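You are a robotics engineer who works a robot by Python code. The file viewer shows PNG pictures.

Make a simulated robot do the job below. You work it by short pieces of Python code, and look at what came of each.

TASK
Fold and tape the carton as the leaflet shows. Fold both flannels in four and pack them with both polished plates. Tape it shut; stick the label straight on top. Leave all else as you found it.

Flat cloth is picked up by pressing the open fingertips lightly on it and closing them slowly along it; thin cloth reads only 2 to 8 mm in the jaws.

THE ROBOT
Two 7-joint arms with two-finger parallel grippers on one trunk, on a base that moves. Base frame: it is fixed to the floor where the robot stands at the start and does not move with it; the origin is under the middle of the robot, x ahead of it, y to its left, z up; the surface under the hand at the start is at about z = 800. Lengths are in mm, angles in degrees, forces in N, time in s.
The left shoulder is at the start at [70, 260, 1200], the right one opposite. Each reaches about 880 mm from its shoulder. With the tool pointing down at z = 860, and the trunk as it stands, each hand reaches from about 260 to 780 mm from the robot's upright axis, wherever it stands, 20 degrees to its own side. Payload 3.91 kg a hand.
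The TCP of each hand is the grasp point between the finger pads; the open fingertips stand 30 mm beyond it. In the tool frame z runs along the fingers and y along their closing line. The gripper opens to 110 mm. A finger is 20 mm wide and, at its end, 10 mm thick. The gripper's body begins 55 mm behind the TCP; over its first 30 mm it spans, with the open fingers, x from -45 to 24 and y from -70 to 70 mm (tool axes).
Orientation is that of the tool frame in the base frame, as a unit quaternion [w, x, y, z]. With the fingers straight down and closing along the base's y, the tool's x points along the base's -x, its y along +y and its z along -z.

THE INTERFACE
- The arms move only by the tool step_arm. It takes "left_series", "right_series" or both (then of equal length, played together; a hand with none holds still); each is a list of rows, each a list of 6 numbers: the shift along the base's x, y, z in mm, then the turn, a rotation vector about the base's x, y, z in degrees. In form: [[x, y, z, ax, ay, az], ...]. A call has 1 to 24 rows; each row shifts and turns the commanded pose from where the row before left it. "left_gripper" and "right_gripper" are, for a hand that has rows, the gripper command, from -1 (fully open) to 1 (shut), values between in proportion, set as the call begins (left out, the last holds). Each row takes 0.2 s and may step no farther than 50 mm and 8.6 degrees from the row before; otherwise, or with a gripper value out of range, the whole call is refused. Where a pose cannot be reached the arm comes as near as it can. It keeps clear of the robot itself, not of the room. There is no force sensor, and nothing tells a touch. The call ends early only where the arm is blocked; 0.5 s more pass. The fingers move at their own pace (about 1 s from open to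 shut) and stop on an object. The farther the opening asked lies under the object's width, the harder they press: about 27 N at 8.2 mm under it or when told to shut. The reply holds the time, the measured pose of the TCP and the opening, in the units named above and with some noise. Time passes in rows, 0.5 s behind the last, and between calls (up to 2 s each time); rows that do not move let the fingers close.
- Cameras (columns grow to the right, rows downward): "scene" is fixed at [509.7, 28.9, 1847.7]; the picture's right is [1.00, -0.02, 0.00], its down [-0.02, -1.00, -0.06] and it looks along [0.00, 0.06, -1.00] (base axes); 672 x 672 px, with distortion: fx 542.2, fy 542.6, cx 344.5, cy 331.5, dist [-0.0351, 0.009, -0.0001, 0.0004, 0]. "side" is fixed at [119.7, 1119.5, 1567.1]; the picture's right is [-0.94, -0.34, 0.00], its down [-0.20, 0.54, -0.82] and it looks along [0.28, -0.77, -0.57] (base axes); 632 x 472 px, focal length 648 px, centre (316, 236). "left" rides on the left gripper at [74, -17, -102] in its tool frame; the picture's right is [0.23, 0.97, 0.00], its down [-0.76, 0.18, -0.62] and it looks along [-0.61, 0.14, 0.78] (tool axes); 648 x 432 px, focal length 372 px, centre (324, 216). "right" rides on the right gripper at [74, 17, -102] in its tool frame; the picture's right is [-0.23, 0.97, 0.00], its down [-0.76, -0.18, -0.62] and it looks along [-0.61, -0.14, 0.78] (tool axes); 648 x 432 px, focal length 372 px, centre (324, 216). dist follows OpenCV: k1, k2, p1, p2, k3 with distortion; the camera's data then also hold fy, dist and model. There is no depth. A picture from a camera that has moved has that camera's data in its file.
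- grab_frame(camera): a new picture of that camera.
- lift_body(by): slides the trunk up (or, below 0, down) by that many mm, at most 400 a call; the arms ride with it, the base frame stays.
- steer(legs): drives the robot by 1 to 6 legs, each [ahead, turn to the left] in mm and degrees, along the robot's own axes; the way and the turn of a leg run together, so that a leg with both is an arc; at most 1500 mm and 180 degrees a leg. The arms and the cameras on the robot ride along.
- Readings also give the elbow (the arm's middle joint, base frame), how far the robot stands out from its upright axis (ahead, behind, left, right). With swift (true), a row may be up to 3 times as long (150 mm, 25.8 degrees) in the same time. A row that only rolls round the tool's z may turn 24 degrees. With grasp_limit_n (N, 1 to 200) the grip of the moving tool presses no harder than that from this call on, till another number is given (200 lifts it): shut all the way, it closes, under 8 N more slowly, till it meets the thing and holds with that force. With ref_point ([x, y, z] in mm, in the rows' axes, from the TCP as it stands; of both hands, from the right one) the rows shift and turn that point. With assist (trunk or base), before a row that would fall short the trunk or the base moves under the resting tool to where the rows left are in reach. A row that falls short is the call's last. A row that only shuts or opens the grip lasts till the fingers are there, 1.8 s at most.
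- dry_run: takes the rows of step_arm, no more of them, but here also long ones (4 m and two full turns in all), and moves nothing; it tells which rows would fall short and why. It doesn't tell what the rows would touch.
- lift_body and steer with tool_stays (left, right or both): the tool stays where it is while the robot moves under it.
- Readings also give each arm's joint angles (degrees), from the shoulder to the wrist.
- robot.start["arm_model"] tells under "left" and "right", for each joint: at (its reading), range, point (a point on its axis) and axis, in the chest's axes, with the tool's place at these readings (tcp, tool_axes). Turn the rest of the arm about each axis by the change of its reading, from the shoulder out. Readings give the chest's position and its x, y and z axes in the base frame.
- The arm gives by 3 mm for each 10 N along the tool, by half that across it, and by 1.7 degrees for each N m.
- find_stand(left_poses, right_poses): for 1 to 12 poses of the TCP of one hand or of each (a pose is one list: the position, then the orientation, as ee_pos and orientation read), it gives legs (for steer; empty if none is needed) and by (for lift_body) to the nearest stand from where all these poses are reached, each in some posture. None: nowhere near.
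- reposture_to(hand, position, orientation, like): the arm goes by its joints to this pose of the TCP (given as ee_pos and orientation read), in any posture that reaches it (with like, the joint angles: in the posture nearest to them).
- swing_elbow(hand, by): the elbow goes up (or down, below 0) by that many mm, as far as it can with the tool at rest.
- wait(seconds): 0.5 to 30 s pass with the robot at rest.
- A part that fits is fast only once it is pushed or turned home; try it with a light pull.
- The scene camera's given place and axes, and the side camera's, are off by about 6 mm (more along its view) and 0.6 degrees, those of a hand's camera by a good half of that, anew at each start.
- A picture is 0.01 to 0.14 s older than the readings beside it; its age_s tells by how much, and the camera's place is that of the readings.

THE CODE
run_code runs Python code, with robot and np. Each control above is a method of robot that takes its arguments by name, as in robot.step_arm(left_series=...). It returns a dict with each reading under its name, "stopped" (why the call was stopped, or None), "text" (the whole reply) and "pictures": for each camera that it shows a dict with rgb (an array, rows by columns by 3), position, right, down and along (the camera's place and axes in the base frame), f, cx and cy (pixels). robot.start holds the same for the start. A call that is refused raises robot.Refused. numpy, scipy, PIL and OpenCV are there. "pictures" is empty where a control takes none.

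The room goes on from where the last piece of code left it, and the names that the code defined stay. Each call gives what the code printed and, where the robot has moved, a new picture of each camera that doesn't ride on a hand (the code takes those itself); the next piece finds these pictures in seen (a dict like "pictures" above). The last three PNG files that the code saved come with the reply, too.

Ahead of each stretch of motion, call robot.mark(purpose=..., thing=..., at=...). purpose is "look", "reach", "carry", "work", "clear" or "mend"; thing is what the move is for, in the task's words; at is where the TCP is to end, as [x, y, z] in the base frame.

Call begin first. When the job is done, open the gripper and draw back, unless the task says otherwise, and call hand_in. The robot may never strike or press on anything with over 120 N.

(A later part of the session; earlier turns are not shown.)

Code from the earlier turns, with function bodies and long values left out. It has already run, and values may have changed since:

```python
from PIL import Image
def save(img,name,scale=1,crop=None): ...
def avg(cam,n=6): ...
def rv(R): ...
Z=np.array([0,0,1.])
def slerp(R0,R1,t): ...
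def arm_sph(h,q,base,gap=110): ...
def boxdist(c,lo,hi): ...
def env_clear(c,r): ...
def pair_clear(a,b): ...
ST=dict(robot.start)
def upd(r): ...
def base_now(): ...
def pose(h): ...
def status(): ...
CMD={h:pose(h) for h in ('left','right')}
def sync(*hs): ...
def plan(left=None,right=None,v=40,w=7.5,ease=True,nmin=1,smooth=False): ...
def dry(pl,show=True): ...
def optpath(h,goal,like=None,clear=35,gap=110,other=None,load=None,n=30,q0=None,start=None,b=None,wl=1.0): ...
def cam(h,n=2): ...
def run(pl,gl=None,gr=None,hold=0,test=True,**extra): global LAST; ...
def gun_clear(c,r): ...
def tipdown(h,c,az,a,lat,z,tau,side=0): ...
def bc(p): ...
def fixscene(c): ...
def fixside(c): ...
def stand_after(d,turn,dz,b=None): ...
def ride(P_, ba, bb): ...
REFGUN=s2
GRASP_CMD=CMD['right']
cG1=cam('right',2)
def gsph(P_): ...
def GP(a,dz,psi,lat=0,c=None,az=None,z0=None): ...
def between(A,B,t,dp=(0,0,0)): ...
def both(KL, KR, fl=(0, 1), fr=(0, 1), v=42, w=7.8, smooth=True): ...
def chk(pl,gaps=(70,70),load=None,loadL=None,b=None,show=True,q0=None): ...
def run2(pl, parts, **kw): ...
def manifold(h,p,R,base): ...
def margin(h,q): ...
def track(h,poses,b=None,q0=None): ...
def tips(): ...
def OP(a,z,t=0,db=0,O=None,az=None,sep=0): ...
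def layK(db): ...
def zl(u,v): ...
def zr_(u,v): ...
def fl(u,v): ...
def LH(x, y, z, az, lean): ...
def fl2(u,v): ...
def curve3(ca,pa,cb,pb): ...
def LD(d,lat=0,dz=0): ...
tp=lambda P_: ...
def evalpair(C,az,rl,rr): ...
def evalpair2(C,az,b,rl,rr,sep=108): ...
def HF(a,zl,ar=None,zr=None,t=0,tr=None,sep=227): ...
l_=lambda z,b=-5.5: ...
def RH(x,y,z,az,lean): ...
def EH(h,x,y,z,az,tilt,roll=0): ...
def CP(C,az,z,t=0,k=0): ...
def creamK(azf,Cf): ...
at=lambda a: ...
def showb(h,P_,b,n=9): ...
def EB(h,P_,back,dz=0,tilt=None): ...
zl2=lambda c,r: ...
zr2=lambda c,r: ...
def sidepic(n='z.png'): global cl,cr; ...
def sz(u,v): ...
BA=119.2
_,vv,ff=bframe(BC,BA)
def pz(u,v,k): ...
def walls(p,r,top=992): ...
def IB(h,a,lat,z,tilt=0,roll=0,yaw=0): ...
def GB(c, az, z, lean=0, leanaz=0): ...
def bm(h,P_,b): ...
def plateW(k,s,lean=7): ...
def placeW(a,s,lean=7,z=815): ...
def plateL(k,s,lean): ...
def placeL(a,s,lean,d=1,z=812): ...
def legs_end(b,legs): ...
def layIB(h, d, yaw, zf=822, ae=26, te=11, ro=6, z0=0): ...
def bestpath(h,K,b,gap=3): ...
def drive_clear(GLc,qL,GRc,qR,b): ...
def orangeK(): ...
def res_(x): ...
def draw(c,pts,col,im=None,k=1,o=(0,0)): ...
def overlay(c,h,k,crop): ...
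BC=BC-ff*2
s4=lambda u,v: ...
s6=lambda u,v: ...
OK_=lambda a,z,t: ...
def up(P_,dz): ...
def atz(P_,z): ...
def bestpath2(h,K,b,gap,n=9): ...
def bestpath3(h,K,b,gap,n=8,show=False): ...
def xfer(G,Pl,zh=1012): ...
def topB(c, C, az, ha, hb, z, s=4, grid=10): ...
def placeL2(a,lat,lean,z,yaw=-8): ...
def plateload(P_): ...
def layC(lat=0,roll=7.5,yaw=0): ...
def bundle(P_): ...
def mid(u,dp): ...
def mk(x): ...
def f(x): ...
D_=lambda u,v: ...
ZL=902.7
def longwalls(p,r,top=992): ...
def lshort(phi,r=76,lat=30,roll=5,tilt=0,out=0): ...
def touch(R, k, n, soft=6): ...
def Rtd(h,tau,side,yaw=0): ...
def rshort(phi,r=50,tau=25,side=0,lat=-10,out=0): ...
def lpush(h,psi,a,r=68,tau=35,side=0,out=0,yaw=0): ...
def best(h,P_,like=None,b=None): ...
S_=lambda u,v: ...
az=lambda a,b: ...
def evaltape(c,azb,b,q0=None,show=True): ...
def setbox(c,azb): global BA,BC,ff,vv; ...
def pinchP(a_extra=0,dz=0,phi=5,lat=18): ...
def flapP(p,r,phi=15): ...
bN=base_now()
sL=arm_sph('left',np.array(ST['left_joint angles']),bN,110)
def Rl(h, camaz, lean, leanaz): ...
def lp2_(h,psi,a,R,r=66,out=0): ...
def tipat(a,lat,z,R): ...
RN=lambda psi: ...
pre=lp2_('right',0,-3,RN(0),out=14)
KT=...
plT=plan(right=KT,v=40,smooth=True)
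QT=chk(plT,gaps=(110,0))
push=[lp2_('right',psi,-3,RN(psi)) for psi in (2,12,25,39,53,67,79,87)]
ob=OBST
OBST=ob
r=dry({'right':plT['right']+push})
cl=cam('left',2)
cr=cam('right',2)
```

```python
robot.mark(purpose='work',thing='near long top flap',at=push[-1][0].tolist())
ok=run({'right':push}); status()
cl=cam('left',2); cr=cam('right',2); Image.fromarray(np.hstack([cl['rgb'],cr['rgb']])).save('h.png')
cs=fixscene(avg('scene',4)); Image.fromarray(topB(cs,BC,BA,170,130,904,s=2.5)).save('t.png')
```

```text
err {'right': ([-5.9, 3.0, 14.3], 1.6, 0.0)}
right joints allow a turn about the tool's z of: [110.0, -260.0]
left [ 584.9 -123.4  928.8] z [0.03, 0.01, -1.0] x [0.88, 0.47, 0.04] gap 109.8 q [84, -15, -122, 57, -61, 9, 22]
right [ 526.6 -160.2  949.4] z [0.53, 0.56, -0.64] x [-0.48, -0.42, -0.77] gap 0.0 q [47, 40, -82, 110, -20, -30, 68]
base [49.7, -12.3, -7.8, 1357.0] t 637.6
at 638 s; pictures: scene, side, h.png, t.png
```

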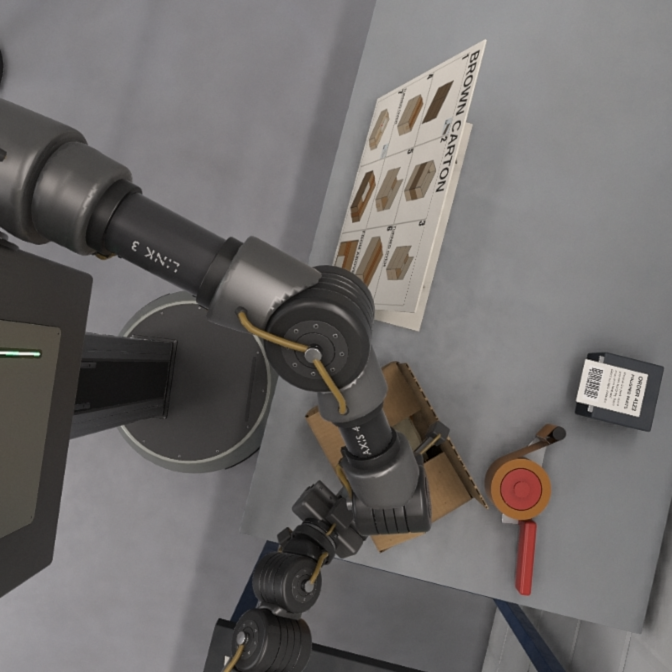

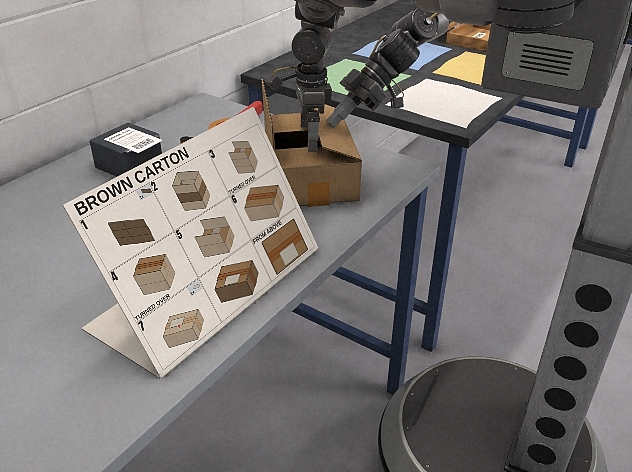

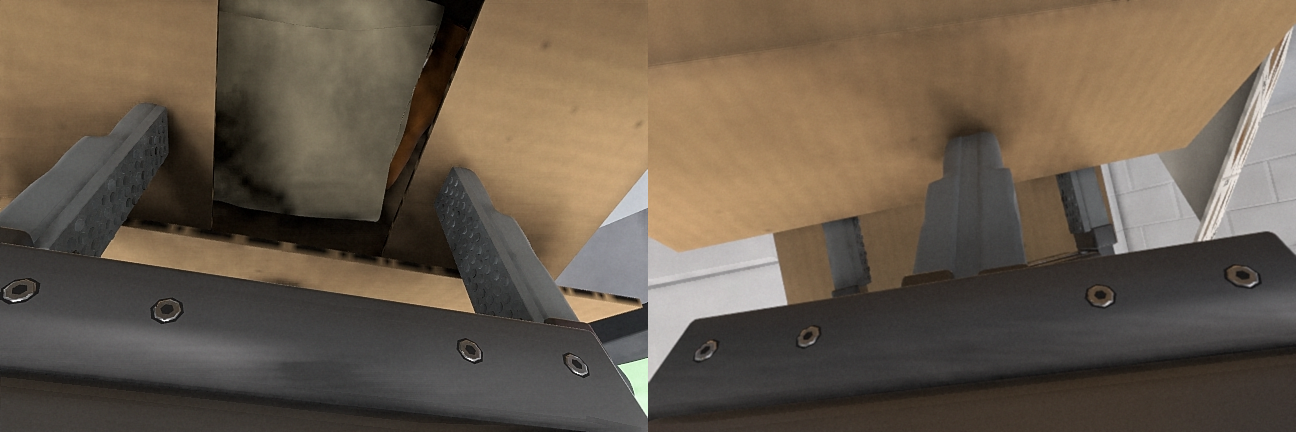

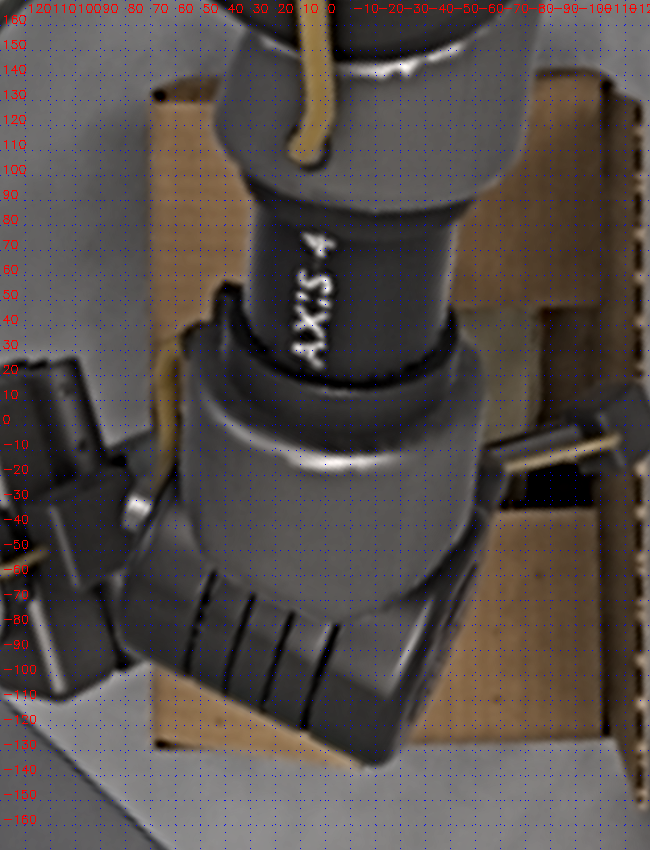

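```python
BCt=BC.copy()
setbox((BC+21.5*ff)[:2],117.8)
pR,RR=pose('right'); print('right tip',bc(pR+30*RR[:,2]).round(1),'cmd',bc(CMD['right'][0]+30*CMD['right'][1][:,2]).round(1))
pL,RL=pose('left'); print('left tip',bc(pL+30*RL[:,2]).round(1),'cmd',bc(CMD['left'][0]+30*CMD['left'][1][:,2]).round(1))
Rhold=(CMD['right'][0]+(pR-CMD['right'][0])*0.85,CMD['right'][1])
def lfar(psi,r=66,out=0,shift=0,roll=2):
    p=np.radians(psi); k=np.array([90+shift,ZL])+r*np.array([-np.sin(p),np.cos(p)])+(1.6+out)*np.array([np.cos(p),np.sin(p)])
    return IB('left',0,k[0]+10,k[1],0,roll,0)
KL=[IB('left',4,12,915,0,2,0),IB('left',3,28,965,0,2,0),IB('left',2,62,1008,0,1,0),IB('left',0,105,1012,0,0,0),lfar(0,out=14,roll=0)]
plL=plan(left=KL,v=40,smooth=True); n=len(plL['left'])
plL['right']=[between(CMD['right'],Rhold,min(1,(i+1)/1.0)) for i in range(n)]
plL={'left':[CMD['left']]+plL['left'],'right':[Rhold]*(n+1)}
def farwall(p,r):
    l=np.stack([(p-BC)@vv,(p-BC)@ff,p[:,2]],-1); return (boxdist(l,np.array([-133,87.5,800]),np.array([133,93,992]))-r).min()
OBST={'wall':farwall,'gun':gun_clear}
Q=chk(plL,gaps=(110,0)); dry(plL)
print(np.array([bc(p+30*R[:,2]) for p,R in plL['left']]).round().astype(int).tolist(),[round(farwall(*arm_sph('left',q,base_now(),110))) for q in Q['left']],margin('left',Q['left']).round())
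```

```text
right tip [  7.6 -43.6 930.3] cmd [  1.6 -40.2 915.4]
left tip [  5.2   4.3 898.8] cmd [  4.   -0.5 899.2]
n 8 {'pair': (21, 0), 'Lwall': (12, 6)} {'left': (7, [89, -16, -131, 34, -63, 32, 4]), 'right': (34, [48, 39, -82, 110, -22, -31, 69])}
every row is in reach
[[4, -1, 899], [4, 11, 913], [3, 22, 948], [3, 36, 981], [2, 60, 1008], [0, 96, 1012], [0, 114, 987], [0, 116, 969]] [22, 32, 55, 42, 26, 17, 12, 13] [ 8.  9. 10. 11. 12. 11.  8.  7.]
at 638 s; pictures: scene, side
```

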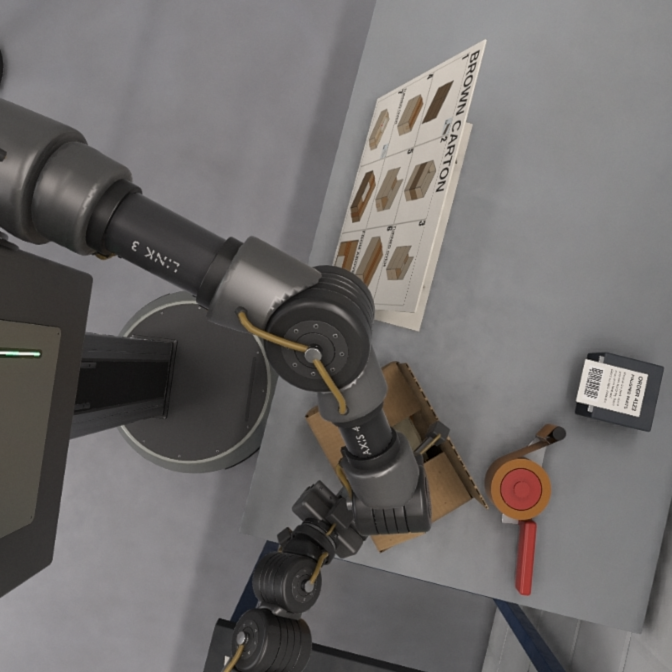

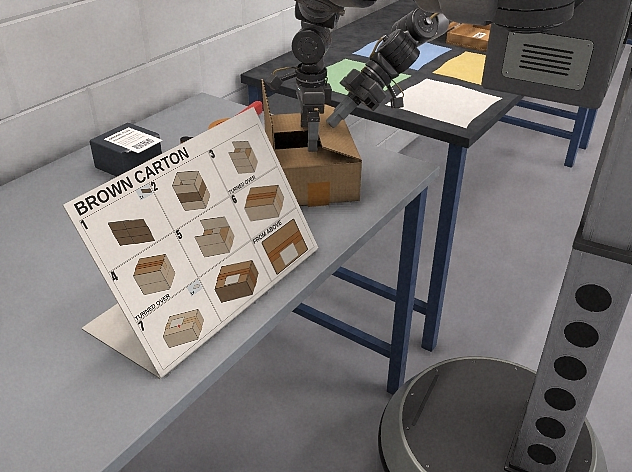

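```python
robot.mark(purpose='reach',thing='far long top flap',at=KL[-1][0].tolist())
ok=run(plL); status()
cl=cam('left',2); cr=cam('right',2); Image.fromarray(np.hstack([cl['rgb'],cr['rgb']])).save('h.png')
cs=fixscene(avg('scene',4)); Image.fromarray(topB(cs,BC,BA,170,130,904,s=2.5)).save('t.png')
cd=fixside(avg('side',3)); save(cd,'d.png',4,crop=(230,30,420,220))
```

```text
err {'left': ([1.1, 0.6, 0.0], 0.1, 110.0), 'right': ([-0.5, 0.9, 3.2], 0.6, 0.0)}
left joints allow a turn about the tool's z of: [190.0, -190.0]
right joints allow a turn about the tool's z of: [110.0, -260.0]
left [687.9 -75.2 998.7] z [0.0, 0.0, -1.0] x [0.88, 0.47, 0.0] gap 110.0 q [90, -14, -131, 38, -62, 31, 6]
right [ 527.  -159.8  950.5] z [0.53, 0.55, -0.65] x [-0.49, -0.43, -0.76] gap 0.0 q [48, 39, -84, 111, -20, -32, 70]
base [52.0, -13.8, -7.8, 1356.8] t 640.3
at 640 s; pictures: scene, side, h.png, t.png, d.png
```

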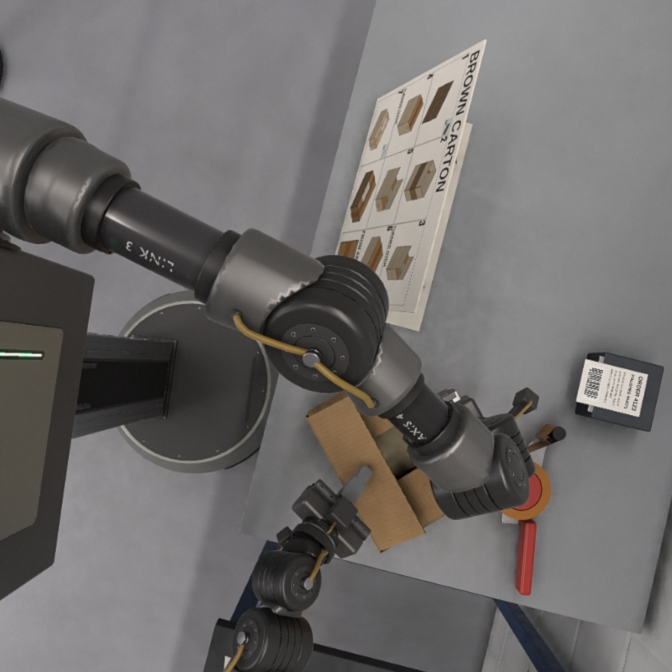

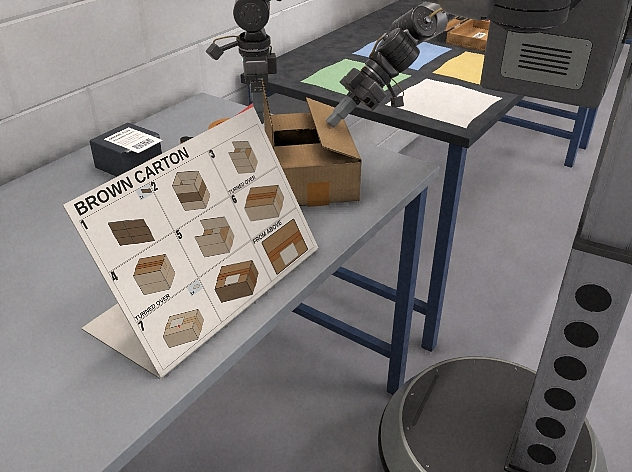

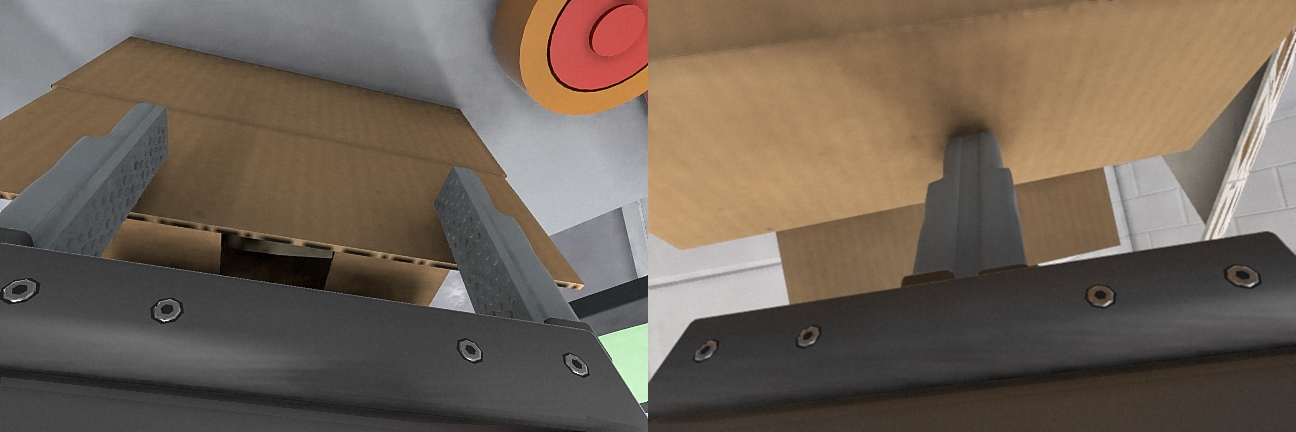

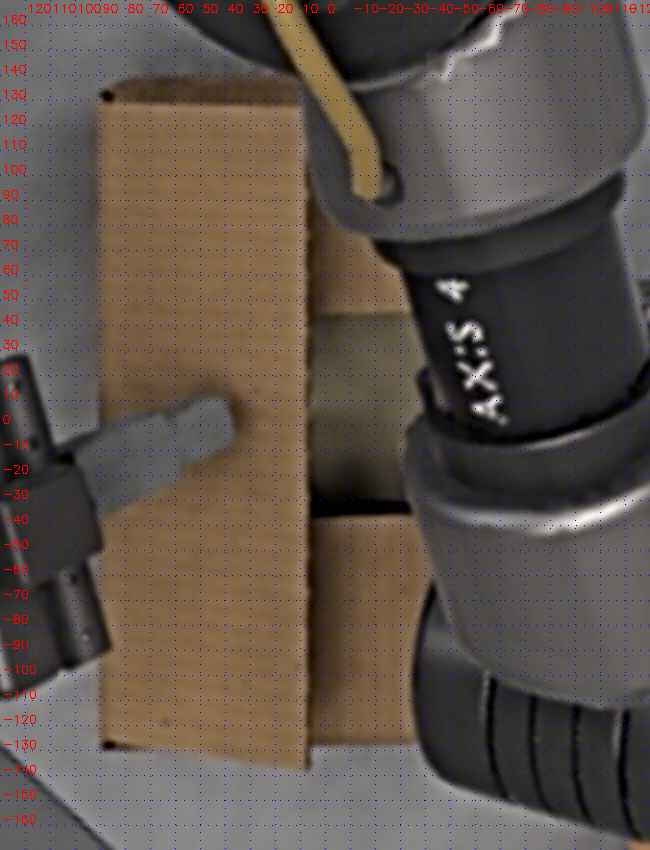

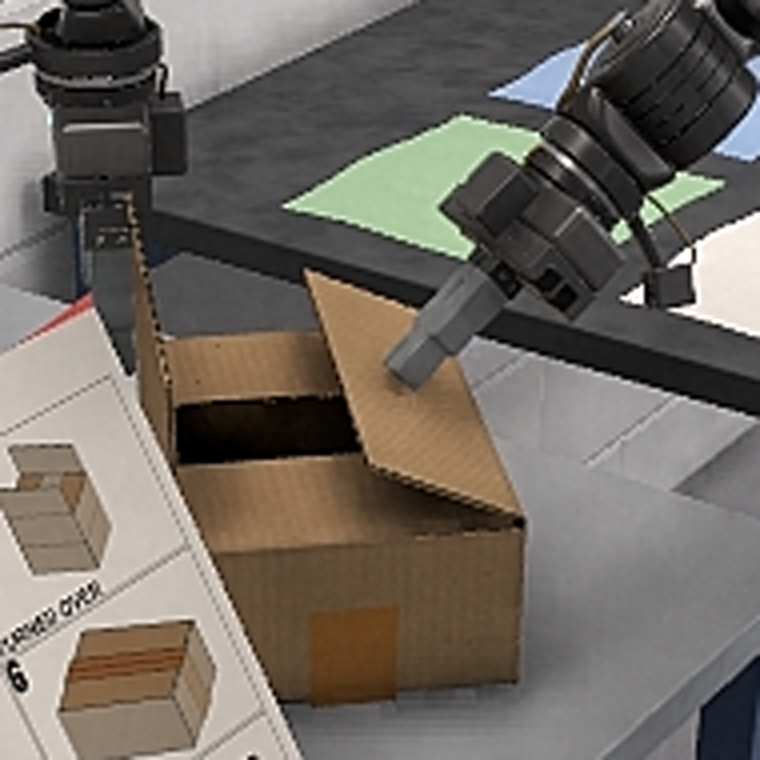

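```python
ps=[1,10,22,35,48,61,73,82,88]
Lr=[lfar(p,r=np.interp(p,[0,88],[65,60]),shift=np.interp(p,[10,60],[0,-10]),roll=0) for p in ps]
Rend=tipat(3,-45,912.5,CMD['right'][1])
Rr=[between(CMD['right'],Rend,float(np.interp(p,[55,88],[0,1]))) for p in ps]
plF={'left':Lr,'right':Rr}
OBST={'gun':gun_clear}; Q=chk(plF,gaps=(110,0)); r=dry(plF)
if 'every row is in reach' in r['text']:
    robot.mark(purpose='work',thing='far long top flap',at=Lr[-1][0].tolist())
    ok=run(plF); status()
cl=cam('left',2); cr=cam('right',2); Image.fromarray(np.hstack([cl['rgb'],cr['rgb']])).save('h.png')
cs=fixscene(avg('scene',4)); Image.fromarray(topB(cs,BC,BA,170,130,904,s=2.5)).save('t.png')
cd=fixside(avg('side',3)); save(cd,'d.png',4,crop=(230,30,420,220))
```

```text
n 9 {'pair': (58, 8)} {'left': (9, [84, -14, -122, 50, -62, 14, 15]), 'right': (34, [47, 39, -84, 108, -19, -30, 67])}
every row is in reach
err {'left': ([2.1, 0.8, 2.0], 0.3, 109.8), 'right': ([1.2, 2.8, 4.3], 0.9, 0.0)}
left joints allow a turn about the tool's z of: [200.0, -190.0]
right joints allow a turn about the tool's z of: [110.0, -260.0]
left [ 613.3 -114.9  938.4] z [0.0, 0.0, -1.0] x [0.88, 0.47, 0.0] gap 109.8 q [84, -14, -123, 50, -61, 15, 16]
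right [ 528.8 -161.5  936.5] z [0.53, 0.55, -0.64] x [-0.49, -0.42, -0.76] gap 0.0 q [47, 39, -84, 109, -18, -30, 67]
base [52.4, -13.2, -7.8, 1356.8] t 642.5
at 642 s; pictures: scene, side, h.png, t.png, d.png
```

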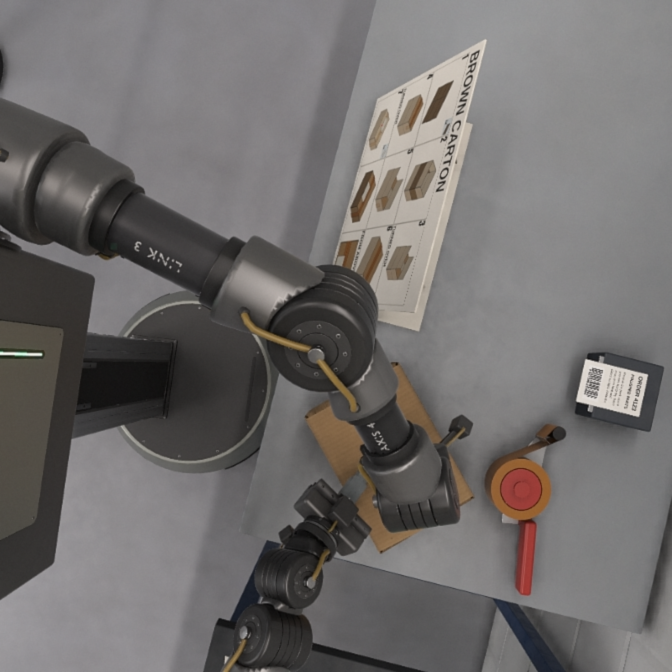

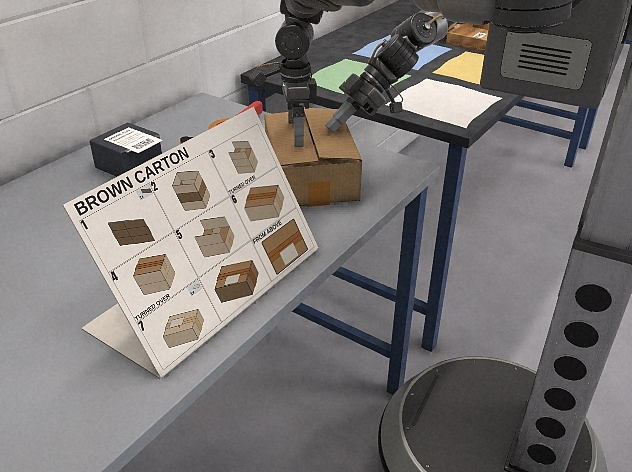

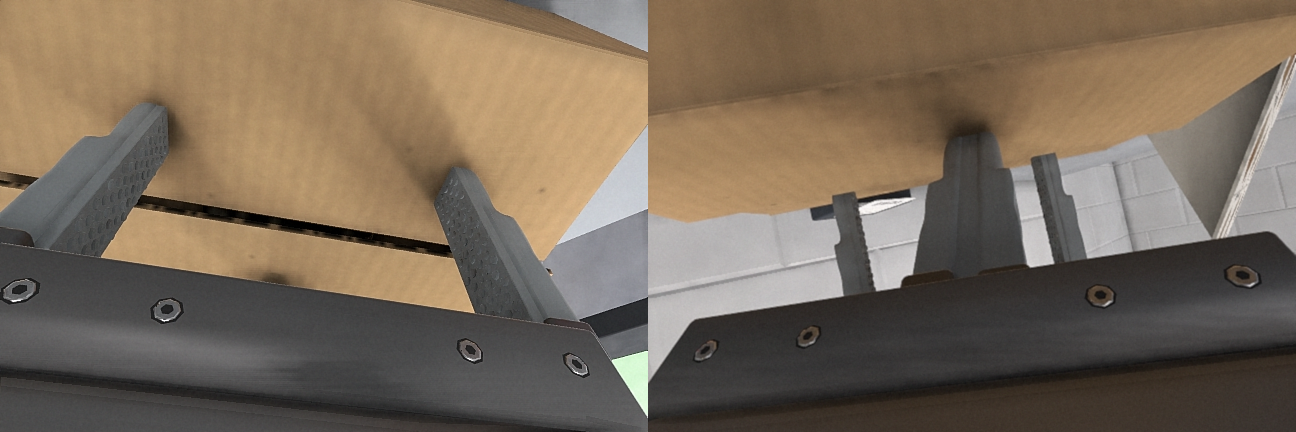

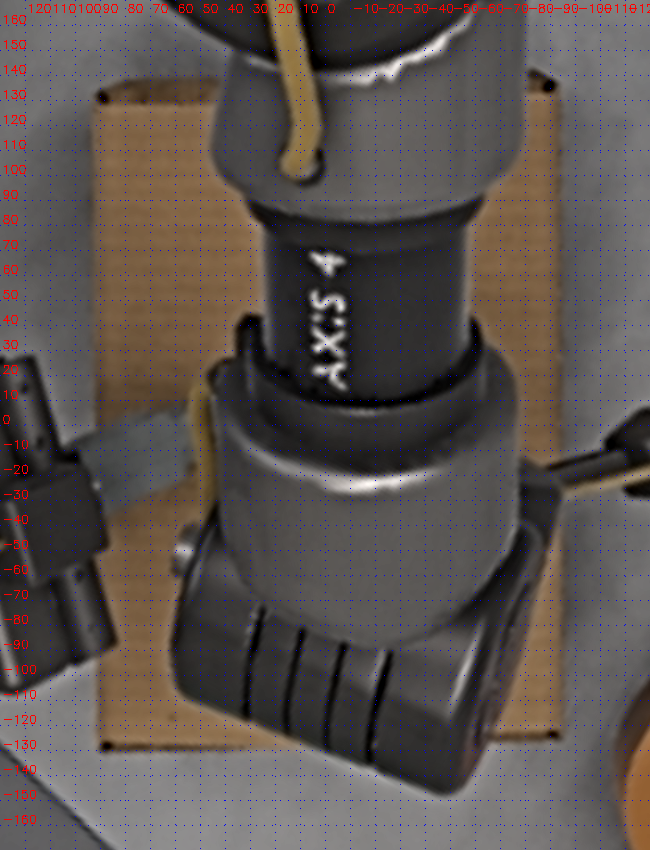

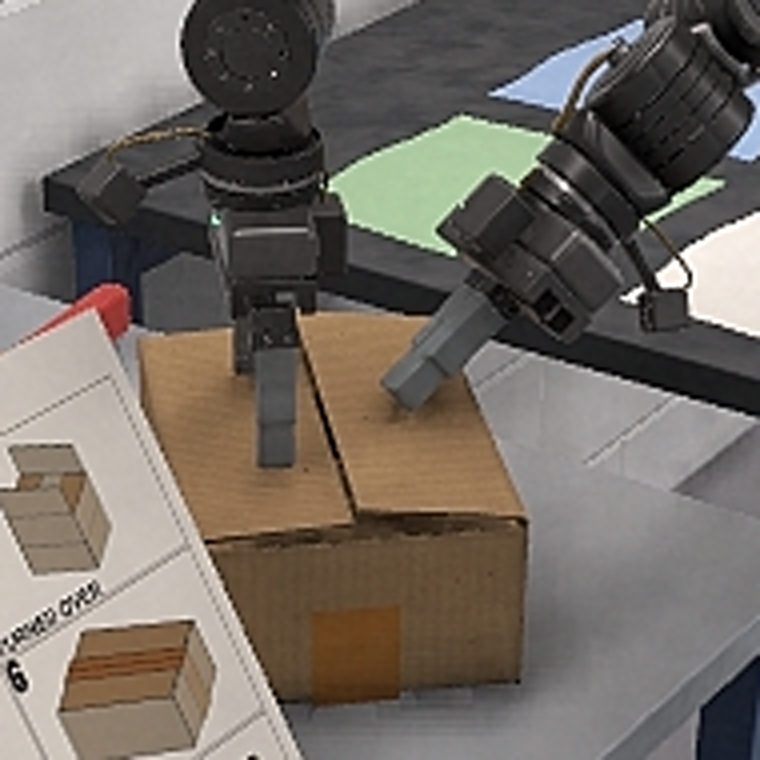

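```python
setbox((BC-1.5*ff+0.5*vv)[:2],118.1); print(BC)
bN=base_now()
for zc in (1340,1357): evaltape(BC[:2],BA,bN[:3]+(zc,))
def bestq(h,P_,b,cond):
    q,E=manifold(h,*P_,b)
    if len(q)==0: return None,-1
    m=np.where(cond(q),margin(h,q),-1); return q[m.argmax()],m.max()
pre1=up(GRASP_CMD,72)
for d,t in [(50,20),(60,24),(70,28),(76,32),(82,36)]:
    b_=stand_after(d,t,0,bN); o=[]
    for P_ in (pre1,GRASP_CMD):
        q,m=bestq('right',P_,b_,lambda q:q[:,6]>60); o.append((None if q is None else q.round().astype(int).tolist(),round(m)))
    print(d,t,np.round(b_,1),o)
```

```text
[ 583. -130.    0.]
118.1 margin 14 [ 41.  34. -62.  50.  12.  33. 104.] [ 13.  -8. -97.  73.  59.  -6. -63.] gun table [32, 32, 65, 87, 93, 97, 100, 101, 101, 101, 100, 100, 100, 100, 100, 99, 96, 76, 51, 31, 29, 29, 29] leaflet [82, 74, 57, 38, 29, 41, 47, 27] arm table 58 92
118.1 margin 13 [ 45.  31. -79.  40.  30.  34. 120.] [  19.  -10. -111.   65.   69.  -13.  -52.] gun table [32, 32, 65, 87, 93, 97, 100, 101, 101, 101, 100, 100, 100, 100, 100, 99, 96, 76, 51, 31, 29, 29, 29] leaflet [82, 74, 57, 38, 29, 41, 47, 27] arm table 58 92
50 20 [ 102.1  -11.3   12.2 1356.8] [([53, 7, 9, 33, 34, -85, 64], 30), (None, -1)]
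60 24 [ 111.8   -8.9   16.2 1356.8] [([48, 20, 14, 37, -56, -87, 144], 28), ([43, 13, 14, 35, 1, -80, 92], 33)]
70 28 [ 121.3   -5.8   20.2 1356.8] [([42, 21, 28, 47, -65, -95, 147], 19), ([39, 23, 15, 38, -42, -79, 132], 36)]
76 32 [ 126.7   -2.6   24.2 1356.8] [([37, 20, 41, 54, -68, -102, 144], 13), ([33, 25, 24, 45, -49, -82, 136], 32)]
82 36 [ 131.8    1.    28.2 1356.8] [([26, 18, 32, 74, 0, -105, 88], 10), ([27, 25, 34, 51, -53, -86, 136], 29)]
at 642 s; pictures: none, as the robot has not moved
```

```python
zt=904.8
bG=stand_after(70,28,0,bN); preR=ride(pre1,bN,bG); print(preR[0])
def tent2(p,r,th=40):
    l=np.stack([(p-BC)@vv,np.abs((p-BC)@ff),p[:,2]],-1); t=np.radians(th)
    d0=boxdist(l,np.array([-133,-93,800]),np.array([133,93,904]))
    y=l[:,1]-90; z=l[:,2]-ZL
    m=np.stack([l[:,0],y*np.cos(t)+z*np.sin(t),-y*np.sin(t)+z*np.cos(t)],-1)
    d1=boxdist(m,np.array([-133,-40,0]),np.array([133,2,91]))
    return (np.minimum(d0,d1)-r).min()
OBST={'tent':tent2,'gun':gun_clear}; EXTRA=[tent2,gun_clear]
R0=CMD['right']; Rup=tipat(-8,-92,968,Rl('right',103,42,108))
qs,_=track('right',[between(R0,Rup,0.5),Rup],bN)
KR=[between(R0,Rup,0.5),Rup]+optpath('right',preR,like=[42,21,28,47,-65,-95,147],gap=50,n=16,q0=qs[-1],start=Rup,clear=45)
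HA=tipdown('left',BC,BA,95,0,zt-1,25)
Hov=tipdown('left',BC,BA,80,5,1065,20)
KL=[up(CMD['left'],45),(up(CMD['left'],100)[0]+vv*8,slerp(CMD['left'][1],Hov[1],0.15)),between(up(CMD['left'],150),Hov,0.6),Hov]
plG=both(KL,KR,fl=(0,0.8),fr=(0,1),v=42,w=7.8)
Q=chk(plG,gaps=(80,50)); dry(plG)
print(margin('right',Q['right']).round(),margin('left',Q['left']).round())
for u in np.linspace(0,1,6):
    b_=stand_after(70*u,28*u,0,bN); sl=arm_sph('left',Q['left'][-1],b_,54); sr=arm_sph('right',Q['right'][-1],b_,50)
    print(round(u,1),round(env_clear(*sl)['leaflet']),{k:round(v) for k,v in env_clear(*sr).items()},round(gun_clear(*sr)),round(tent2(*sr)))
```

```text
[ 560.8 -586.6  909. ]
n 26 {'Ltent': (-27, 0), 'Rtable2': (54, 21), 'Rtent': (-25, 0)} {'left': (9, [91, 17, -93, 111, -71, -13, 128]), 'right': (0, [49, 30, 1, 33, -80, -71, 172])}
every row is in reach
[32. 25. 21. 21. 21. 22. 24. 27. 30. 32. 28. 24. 18. 13.  8.  3.  0.  0.  0.  0.  0.  0.  0.  0.  0.  0.] [ 9. 10. 12. 15. 15. 14. 14. 13. 13. 12. 12. 12. 12. 12. 12. 12. 12. 12. 12. 12. 12. 12. 12. 12. 13. 13.]
0.0 118 {'table': 222, 'table2': 61, 'leaflet': 599} 266 246
0.2 77 {'table': 164, 'table2': 63, 'leaflet': 551} 203 204
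0.4 30 {'table': 109, 'table2': 105, 'leaflet': 501} 126 171
0.6 -4 {'table': 76, 'table2': 173, 'leaflet': 450} 50 137
0.8 9 {'table': 75, 'table2': 248, 'leaflet': 398} 21 105
1.0 26 {'table': 75, 'table2': 323, 'leaflet': 347} 16 91
at 642 s; pictures: scene, side
```

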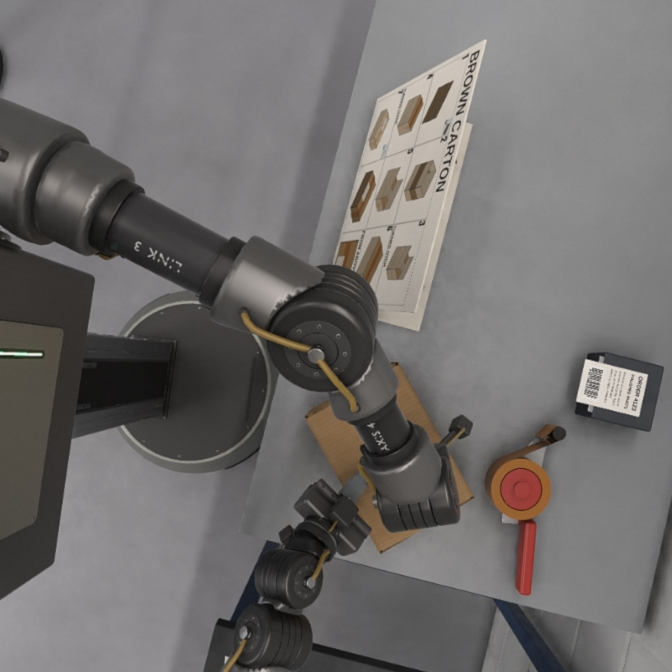

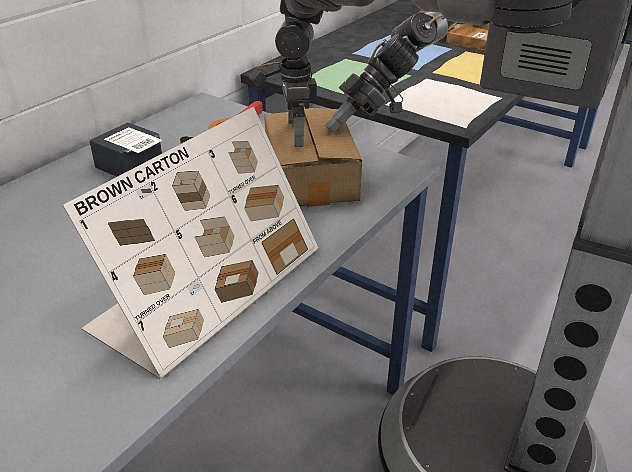

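```python
Hov=tipdown('left',BC,BA,80,0,1118,22)
KL=[up(CMD['left'],45),(up(CMD['left'],105)[0]+vv*8,slerp(CMD['left'][1],Hov[1],0.15)),between(up(CMD['left'],185),Hov,0.55),Hov]
plG=both(KL,KR,fl=(0,0.75),fr=(0,1),v=42,w=7.8)
Q=chk(plG,gaps=(80,50)); r=dry(plG)
cl_=[round(env_clear(*arm_sph('left',Q['left'][-1],stand_after(70*u,28*u,0,bN),54))['leaflet']) for u in np.linspace(0,1,11)]; print(cl_)
print([round(tent2(*arm_sph('right',q,bN,10))) for q in Q['right']][:8],[round(tent2(*arm_sph('left',q,bN,100))) for q in Q['left']][:8])
if 'every row is in reach' in r['text'] and min(cl_)>30:
    robot.mark(purpose='reach',thing='tape gun',at=GRASP_CMD[0].tolist())
    ok=run2(plG,[(6,None,None),(None,54,50)]); status()
```

```text
n 26 {'Ltent': (-28, 0), 'Rtable2': (54, 21), 'Rtent': (-25, 0)} {'left': (9, [97, 18, -91, 114, -72, -9, 132]), 'right': (0, [49, 30, 1, 33, -80, -71, 172])}
every row is in reach
[147, 122, 99, 76, 57, 43, 41, 42, 46, 50, 57]
[-21, 18, 41, 49, 53, 53, 51, 54] [-28, -23, -5, 18, 40, 55, 73, 88]
err {'left': ([0.9, 0.7, -0.6], 0.2, 110.0), 'right': ([0.7, 0.4, 0.6], 0.5, 0.0)}
left joints allow a turn about the tool's z of: [240.0, -130.0]
right joints allow a turn about the tool's z of: [70.0, -280.0]
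err {'left': ([1.0, 0.5, -0.8], 0.3, 54.1), 'right': ([1.0, 0.8, 0.0], 0.2, 50.5)}
left joints allow a turn about the tool's z of: [310.0, -40.0]
right joints allow a turn about the tool's z of: [230.0, -360.0]
left [ 541.  -49. 1145.] z [0.17, -0.33, -0.93] x [-0.44, 0.82, -0.37] gap 54.1 q [98, 18, -92, 114, -71, -8, 132]
right [ 561.8 -585.8  909. ] z [-0.0, 0.0, -1.0] x [0.57, 0.82, 0.0] gap 50.5 q [49, 30, 1, 34, -81, -72, 173]
base [53.0, -14.1, -7.8, 1355.7] t 649.3
at 649 s; pictures: scene, side
```

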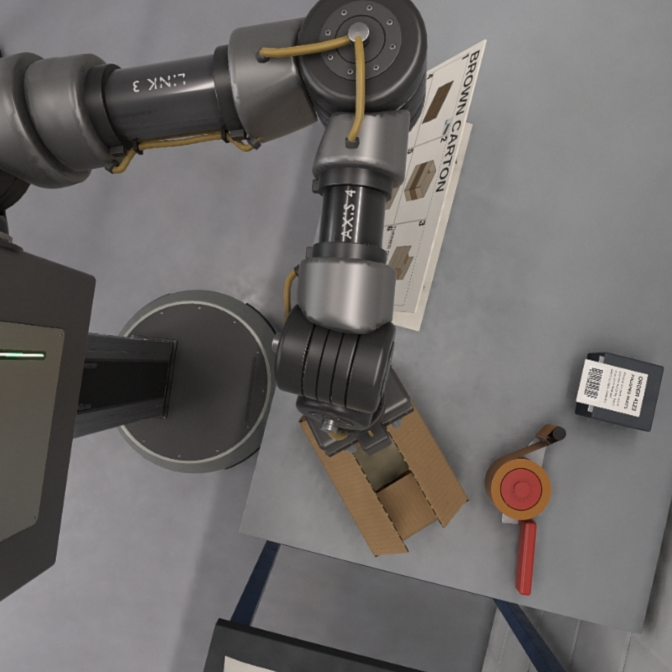

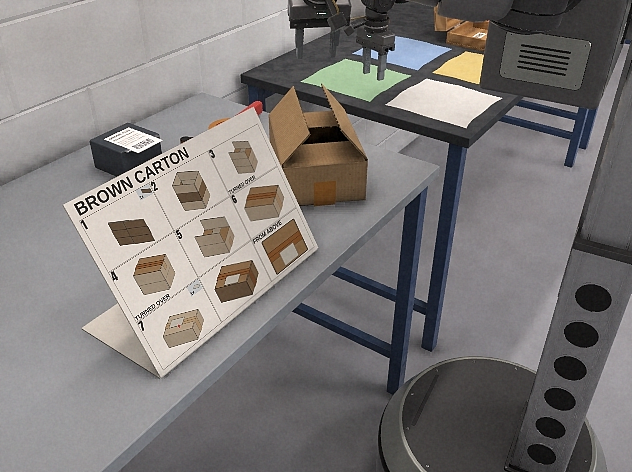

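```python
bT=base_now()
r=upd(robot.steer(legs=[[70,28]])); sync('left','right'); status(); print(pose('right')[0]-pre1[0], np.degrees(rv(pose('right')[1]@pre1[1].T)))
cr=cam('right',3)
print(type(REFGUN), type(cG1))
for nm in ('REFGUN','cG1'):
    c=globals()[nm]
    if isinstance(c,dict) and 'position' in c: print(nm,np.round(c['position'],1))
    elif isinstance(c,dict): print(nm,c.keys())
print(np.round(cr['position'],1))
```

```text
left [ 570.8  191.7 1144.7] z [0.31, -0.21, -0.93] x [-0.77, 0.52, -0.37] gap 54.1 q [98, 18, -92, 114, -71, -8, 132]
right [ 839.7 -273.9  908.3] z [-0.0, -0.0, -1.0] x [0.12, 0.99, -0.0] gap 50.5 q [49, 30, 1, 34, -81, -72, 173]
base [123.0, -5.4, 20.0, 1355.6] t 651.5
[ 0.3 -0.5 -0.7] [-0.1  0.1 -0.3]
<class 'dict'> <class 'dict'>
REFGUN [ 516.2   33.9 1834.2]
cG1 [ 871.7 -205.5 1013. ]
[ 864.  -204.3 1010. ]
at 651 s; pictures: scene, side
```

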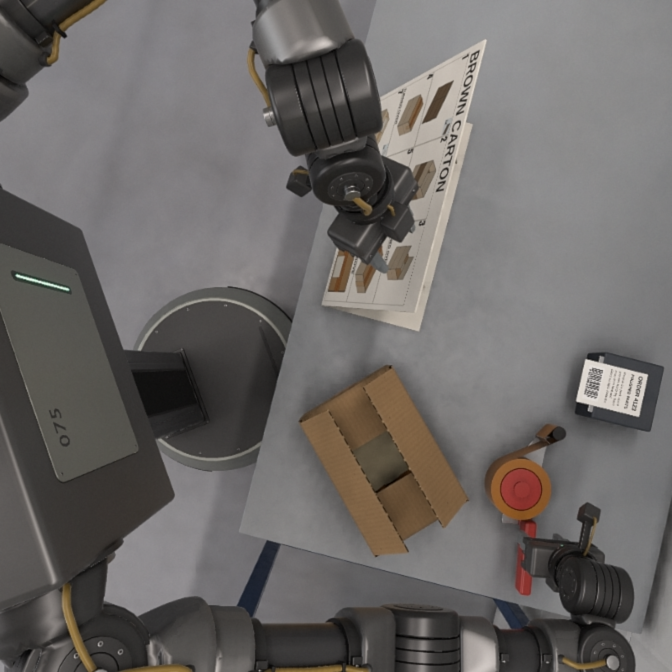

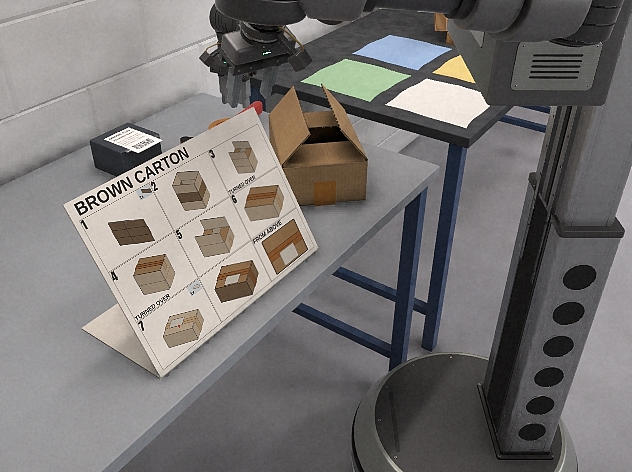

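```python
A=topB(cr,GRASP_CMD[0]+np.array([8,70,0]),84,130,90,842,s=3); B=topB(cG1,GRASP_CMD[0]+np.array([8,70,0]),84,130,90,842,s=3)
Image.fromarray(np.hstack([A,B])).save('g.png')
Image.fromarray(np.hstack([cr['rgb'],cG1['rgb']])).save('h.png')
cs=fixscene(avg('scene',6)); csTent=cs; Image.fromarray(topB(cs,BC,BA,170,130,903,s=3)).save('t.png')
```

```text
at 651 s; pictures: g.png, h.png, t.png
```

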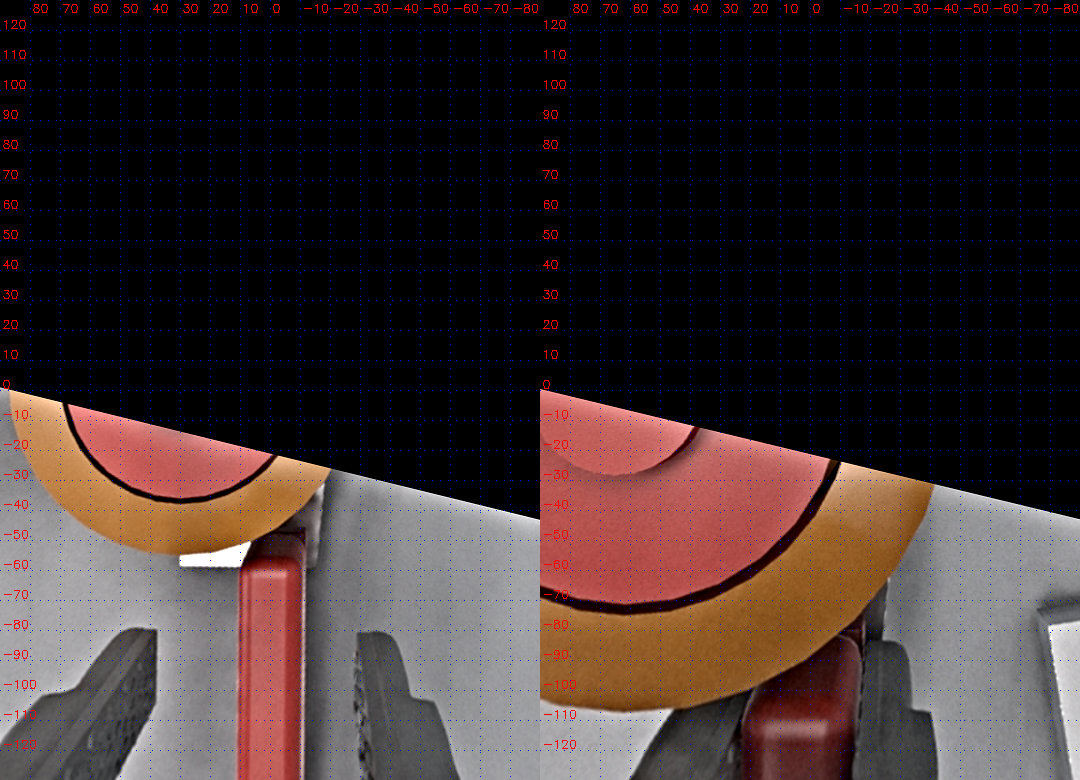

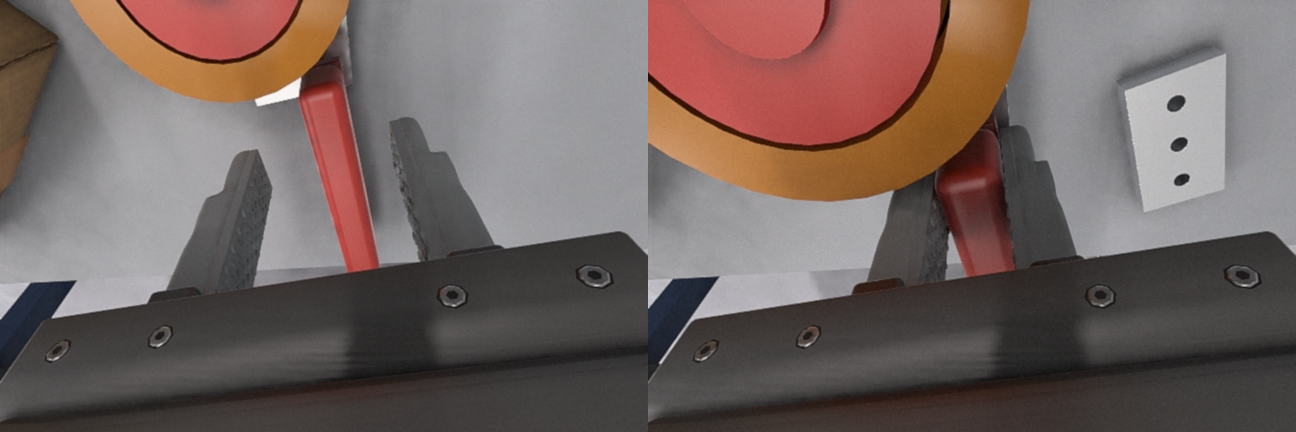

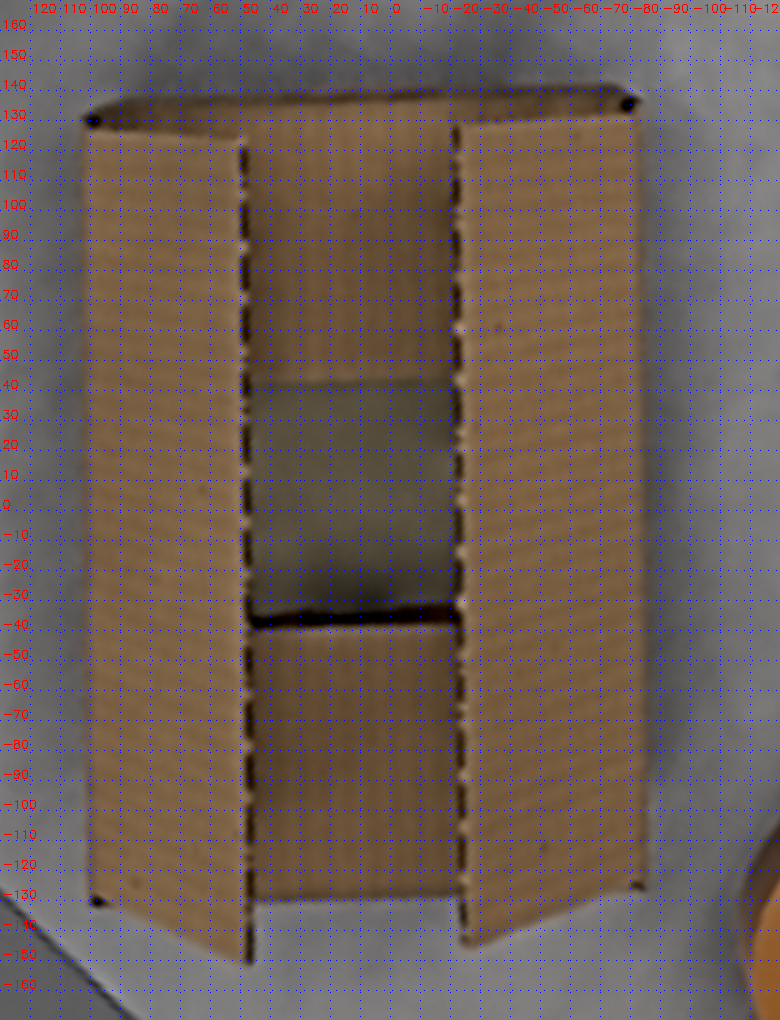

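```python
setbox((BC-13.6*ff+0.85*vv)[:2],118.6); print(BC)
bN=base_now()
plD=plan(right=GRASP_CMD,v=30); Q=chk(plD,gaps=(54,50)); dry(plD); print(Q['right'][-1].round())
bBack=legs_end(bN,[[-70,-28]]); print(bBack)
for dz in (72,120):
    Pl=up(GRASP_CMD,dz); pl=[between(GRASP_CMD,Pl,u) for u in (0.3,0.65,1)]
    Qq,E=track('right',pl,bN,Q['right'][-1]); o=[]
    for u in np.linspace(0,1,11):
        b_=stand_after(-70*u,-28*u,0,bN); g=gsph(ride(Pl,b_,bN)); o.append(round(tent2(*g)))
    print(dz,Qq[-1].round(),E.round(1),o)
```

```text
[ 570.6 -135.6    0. ]
n 4 {'Lleaflet': (55, 0), 'Rtable': (3, 3), 'Rgun': (-8, 3)} {'right': (3, [46, 28, -4, 27, -58, -64, 153])}
every row is in reach
[ 46.  28.  -4.  27. -58. -64. 153.]
(np.float64(54.07789808874074), np.float64(-12.680019657935448), np.float64(-7.970389160457472), 1355.6)
72 [ 48.  29.   5.  35. -81. -75. 171.] [0. 0. 0.] [52, 39, 39, 53, 72, 89, 105, 118, 130, 143, 160]
120 [ 55.  29.   8.  29. -84. -80. 172.] [ 0.   0.  17.4] [59, 47, 46, 57, 72, 89, 105, 119, 131, 146, 163]
at 651 s; pictures: scene, side
```

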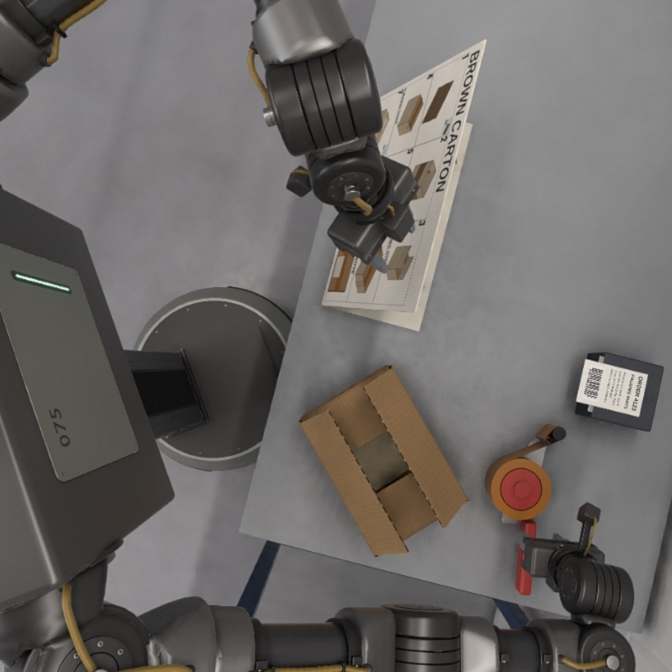

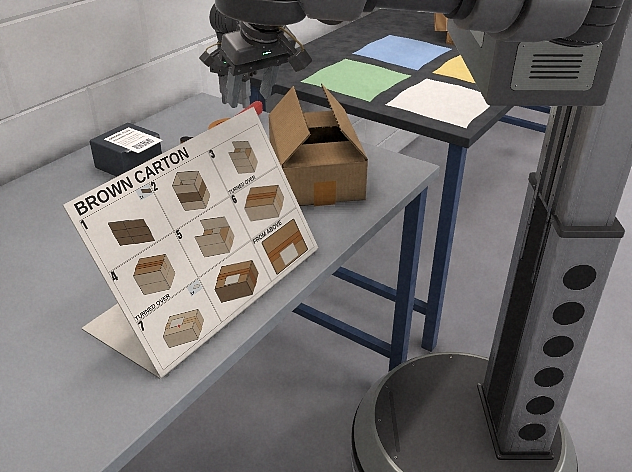

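```python
robot.mark(purpose='reach',thing='tape gun',at=GRASP_CMD[0].tolist())
ok=run(plD)
if ok:
    run({'right':[GRASP_CMD]},gr=0,test=False,grasp_limit_n=200)
    print('gap',ST['right_finger_gap'])
    if 19<ST['right_finger_gap']<25:
        Pl=up(GRASP_CMD,68)
        robot.mark(purpose='carry',thing='tape gun',at=GP(-170,-48,-45)[0].tolist())
        run(plan(right=Pl,v=30))
status()
cr=cam('right',3); Image.fromarray(np.hstack([cr['rgb'],cG1['rgb']])).save('h.png')
Image.fromarray(((cr['rgb'].astype(int)+cG1['rgb'])//2).astype(np.uint8)).resize((1296,864)).save('m.png')
```

```text
err {'right': ([-0.9, -0.6, -0.2], 0.2, 50.5)}
right joints allow a turn about the tool's z of: [150.0, -340.0]
err {'right': ([-0.6, -0.9, -0.3], 0.2, 21.9)}
right joints allow a turn about the tool's z of: [150.0, -340.0]
gap 21.9
err {'right': ([-0.7, -1.3, 0.0], 0.5, 21.9)}
right joints allow a turn about the tool's z of: [230.0, -360.0]
left [ 571.   190.5 1144.8] z [0.31, -0.21, -0.93] x [-0.77, 0.52, -0.37] gap 54.1 q [98, 18, -92, 114, -71, -8, 132]
right [ 838.7 -274.7  905. ] z [0.0, -0.01, -1.0] x [0.11, 0.99, -0.01] gap 21.9 q [44, 25, 18, 39, -76, -86, 161]
base [123.3, -6.7, 20.0, 1356.3] t 654.6
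at 655 s; pictures: scene, side, h.png, m.png
```

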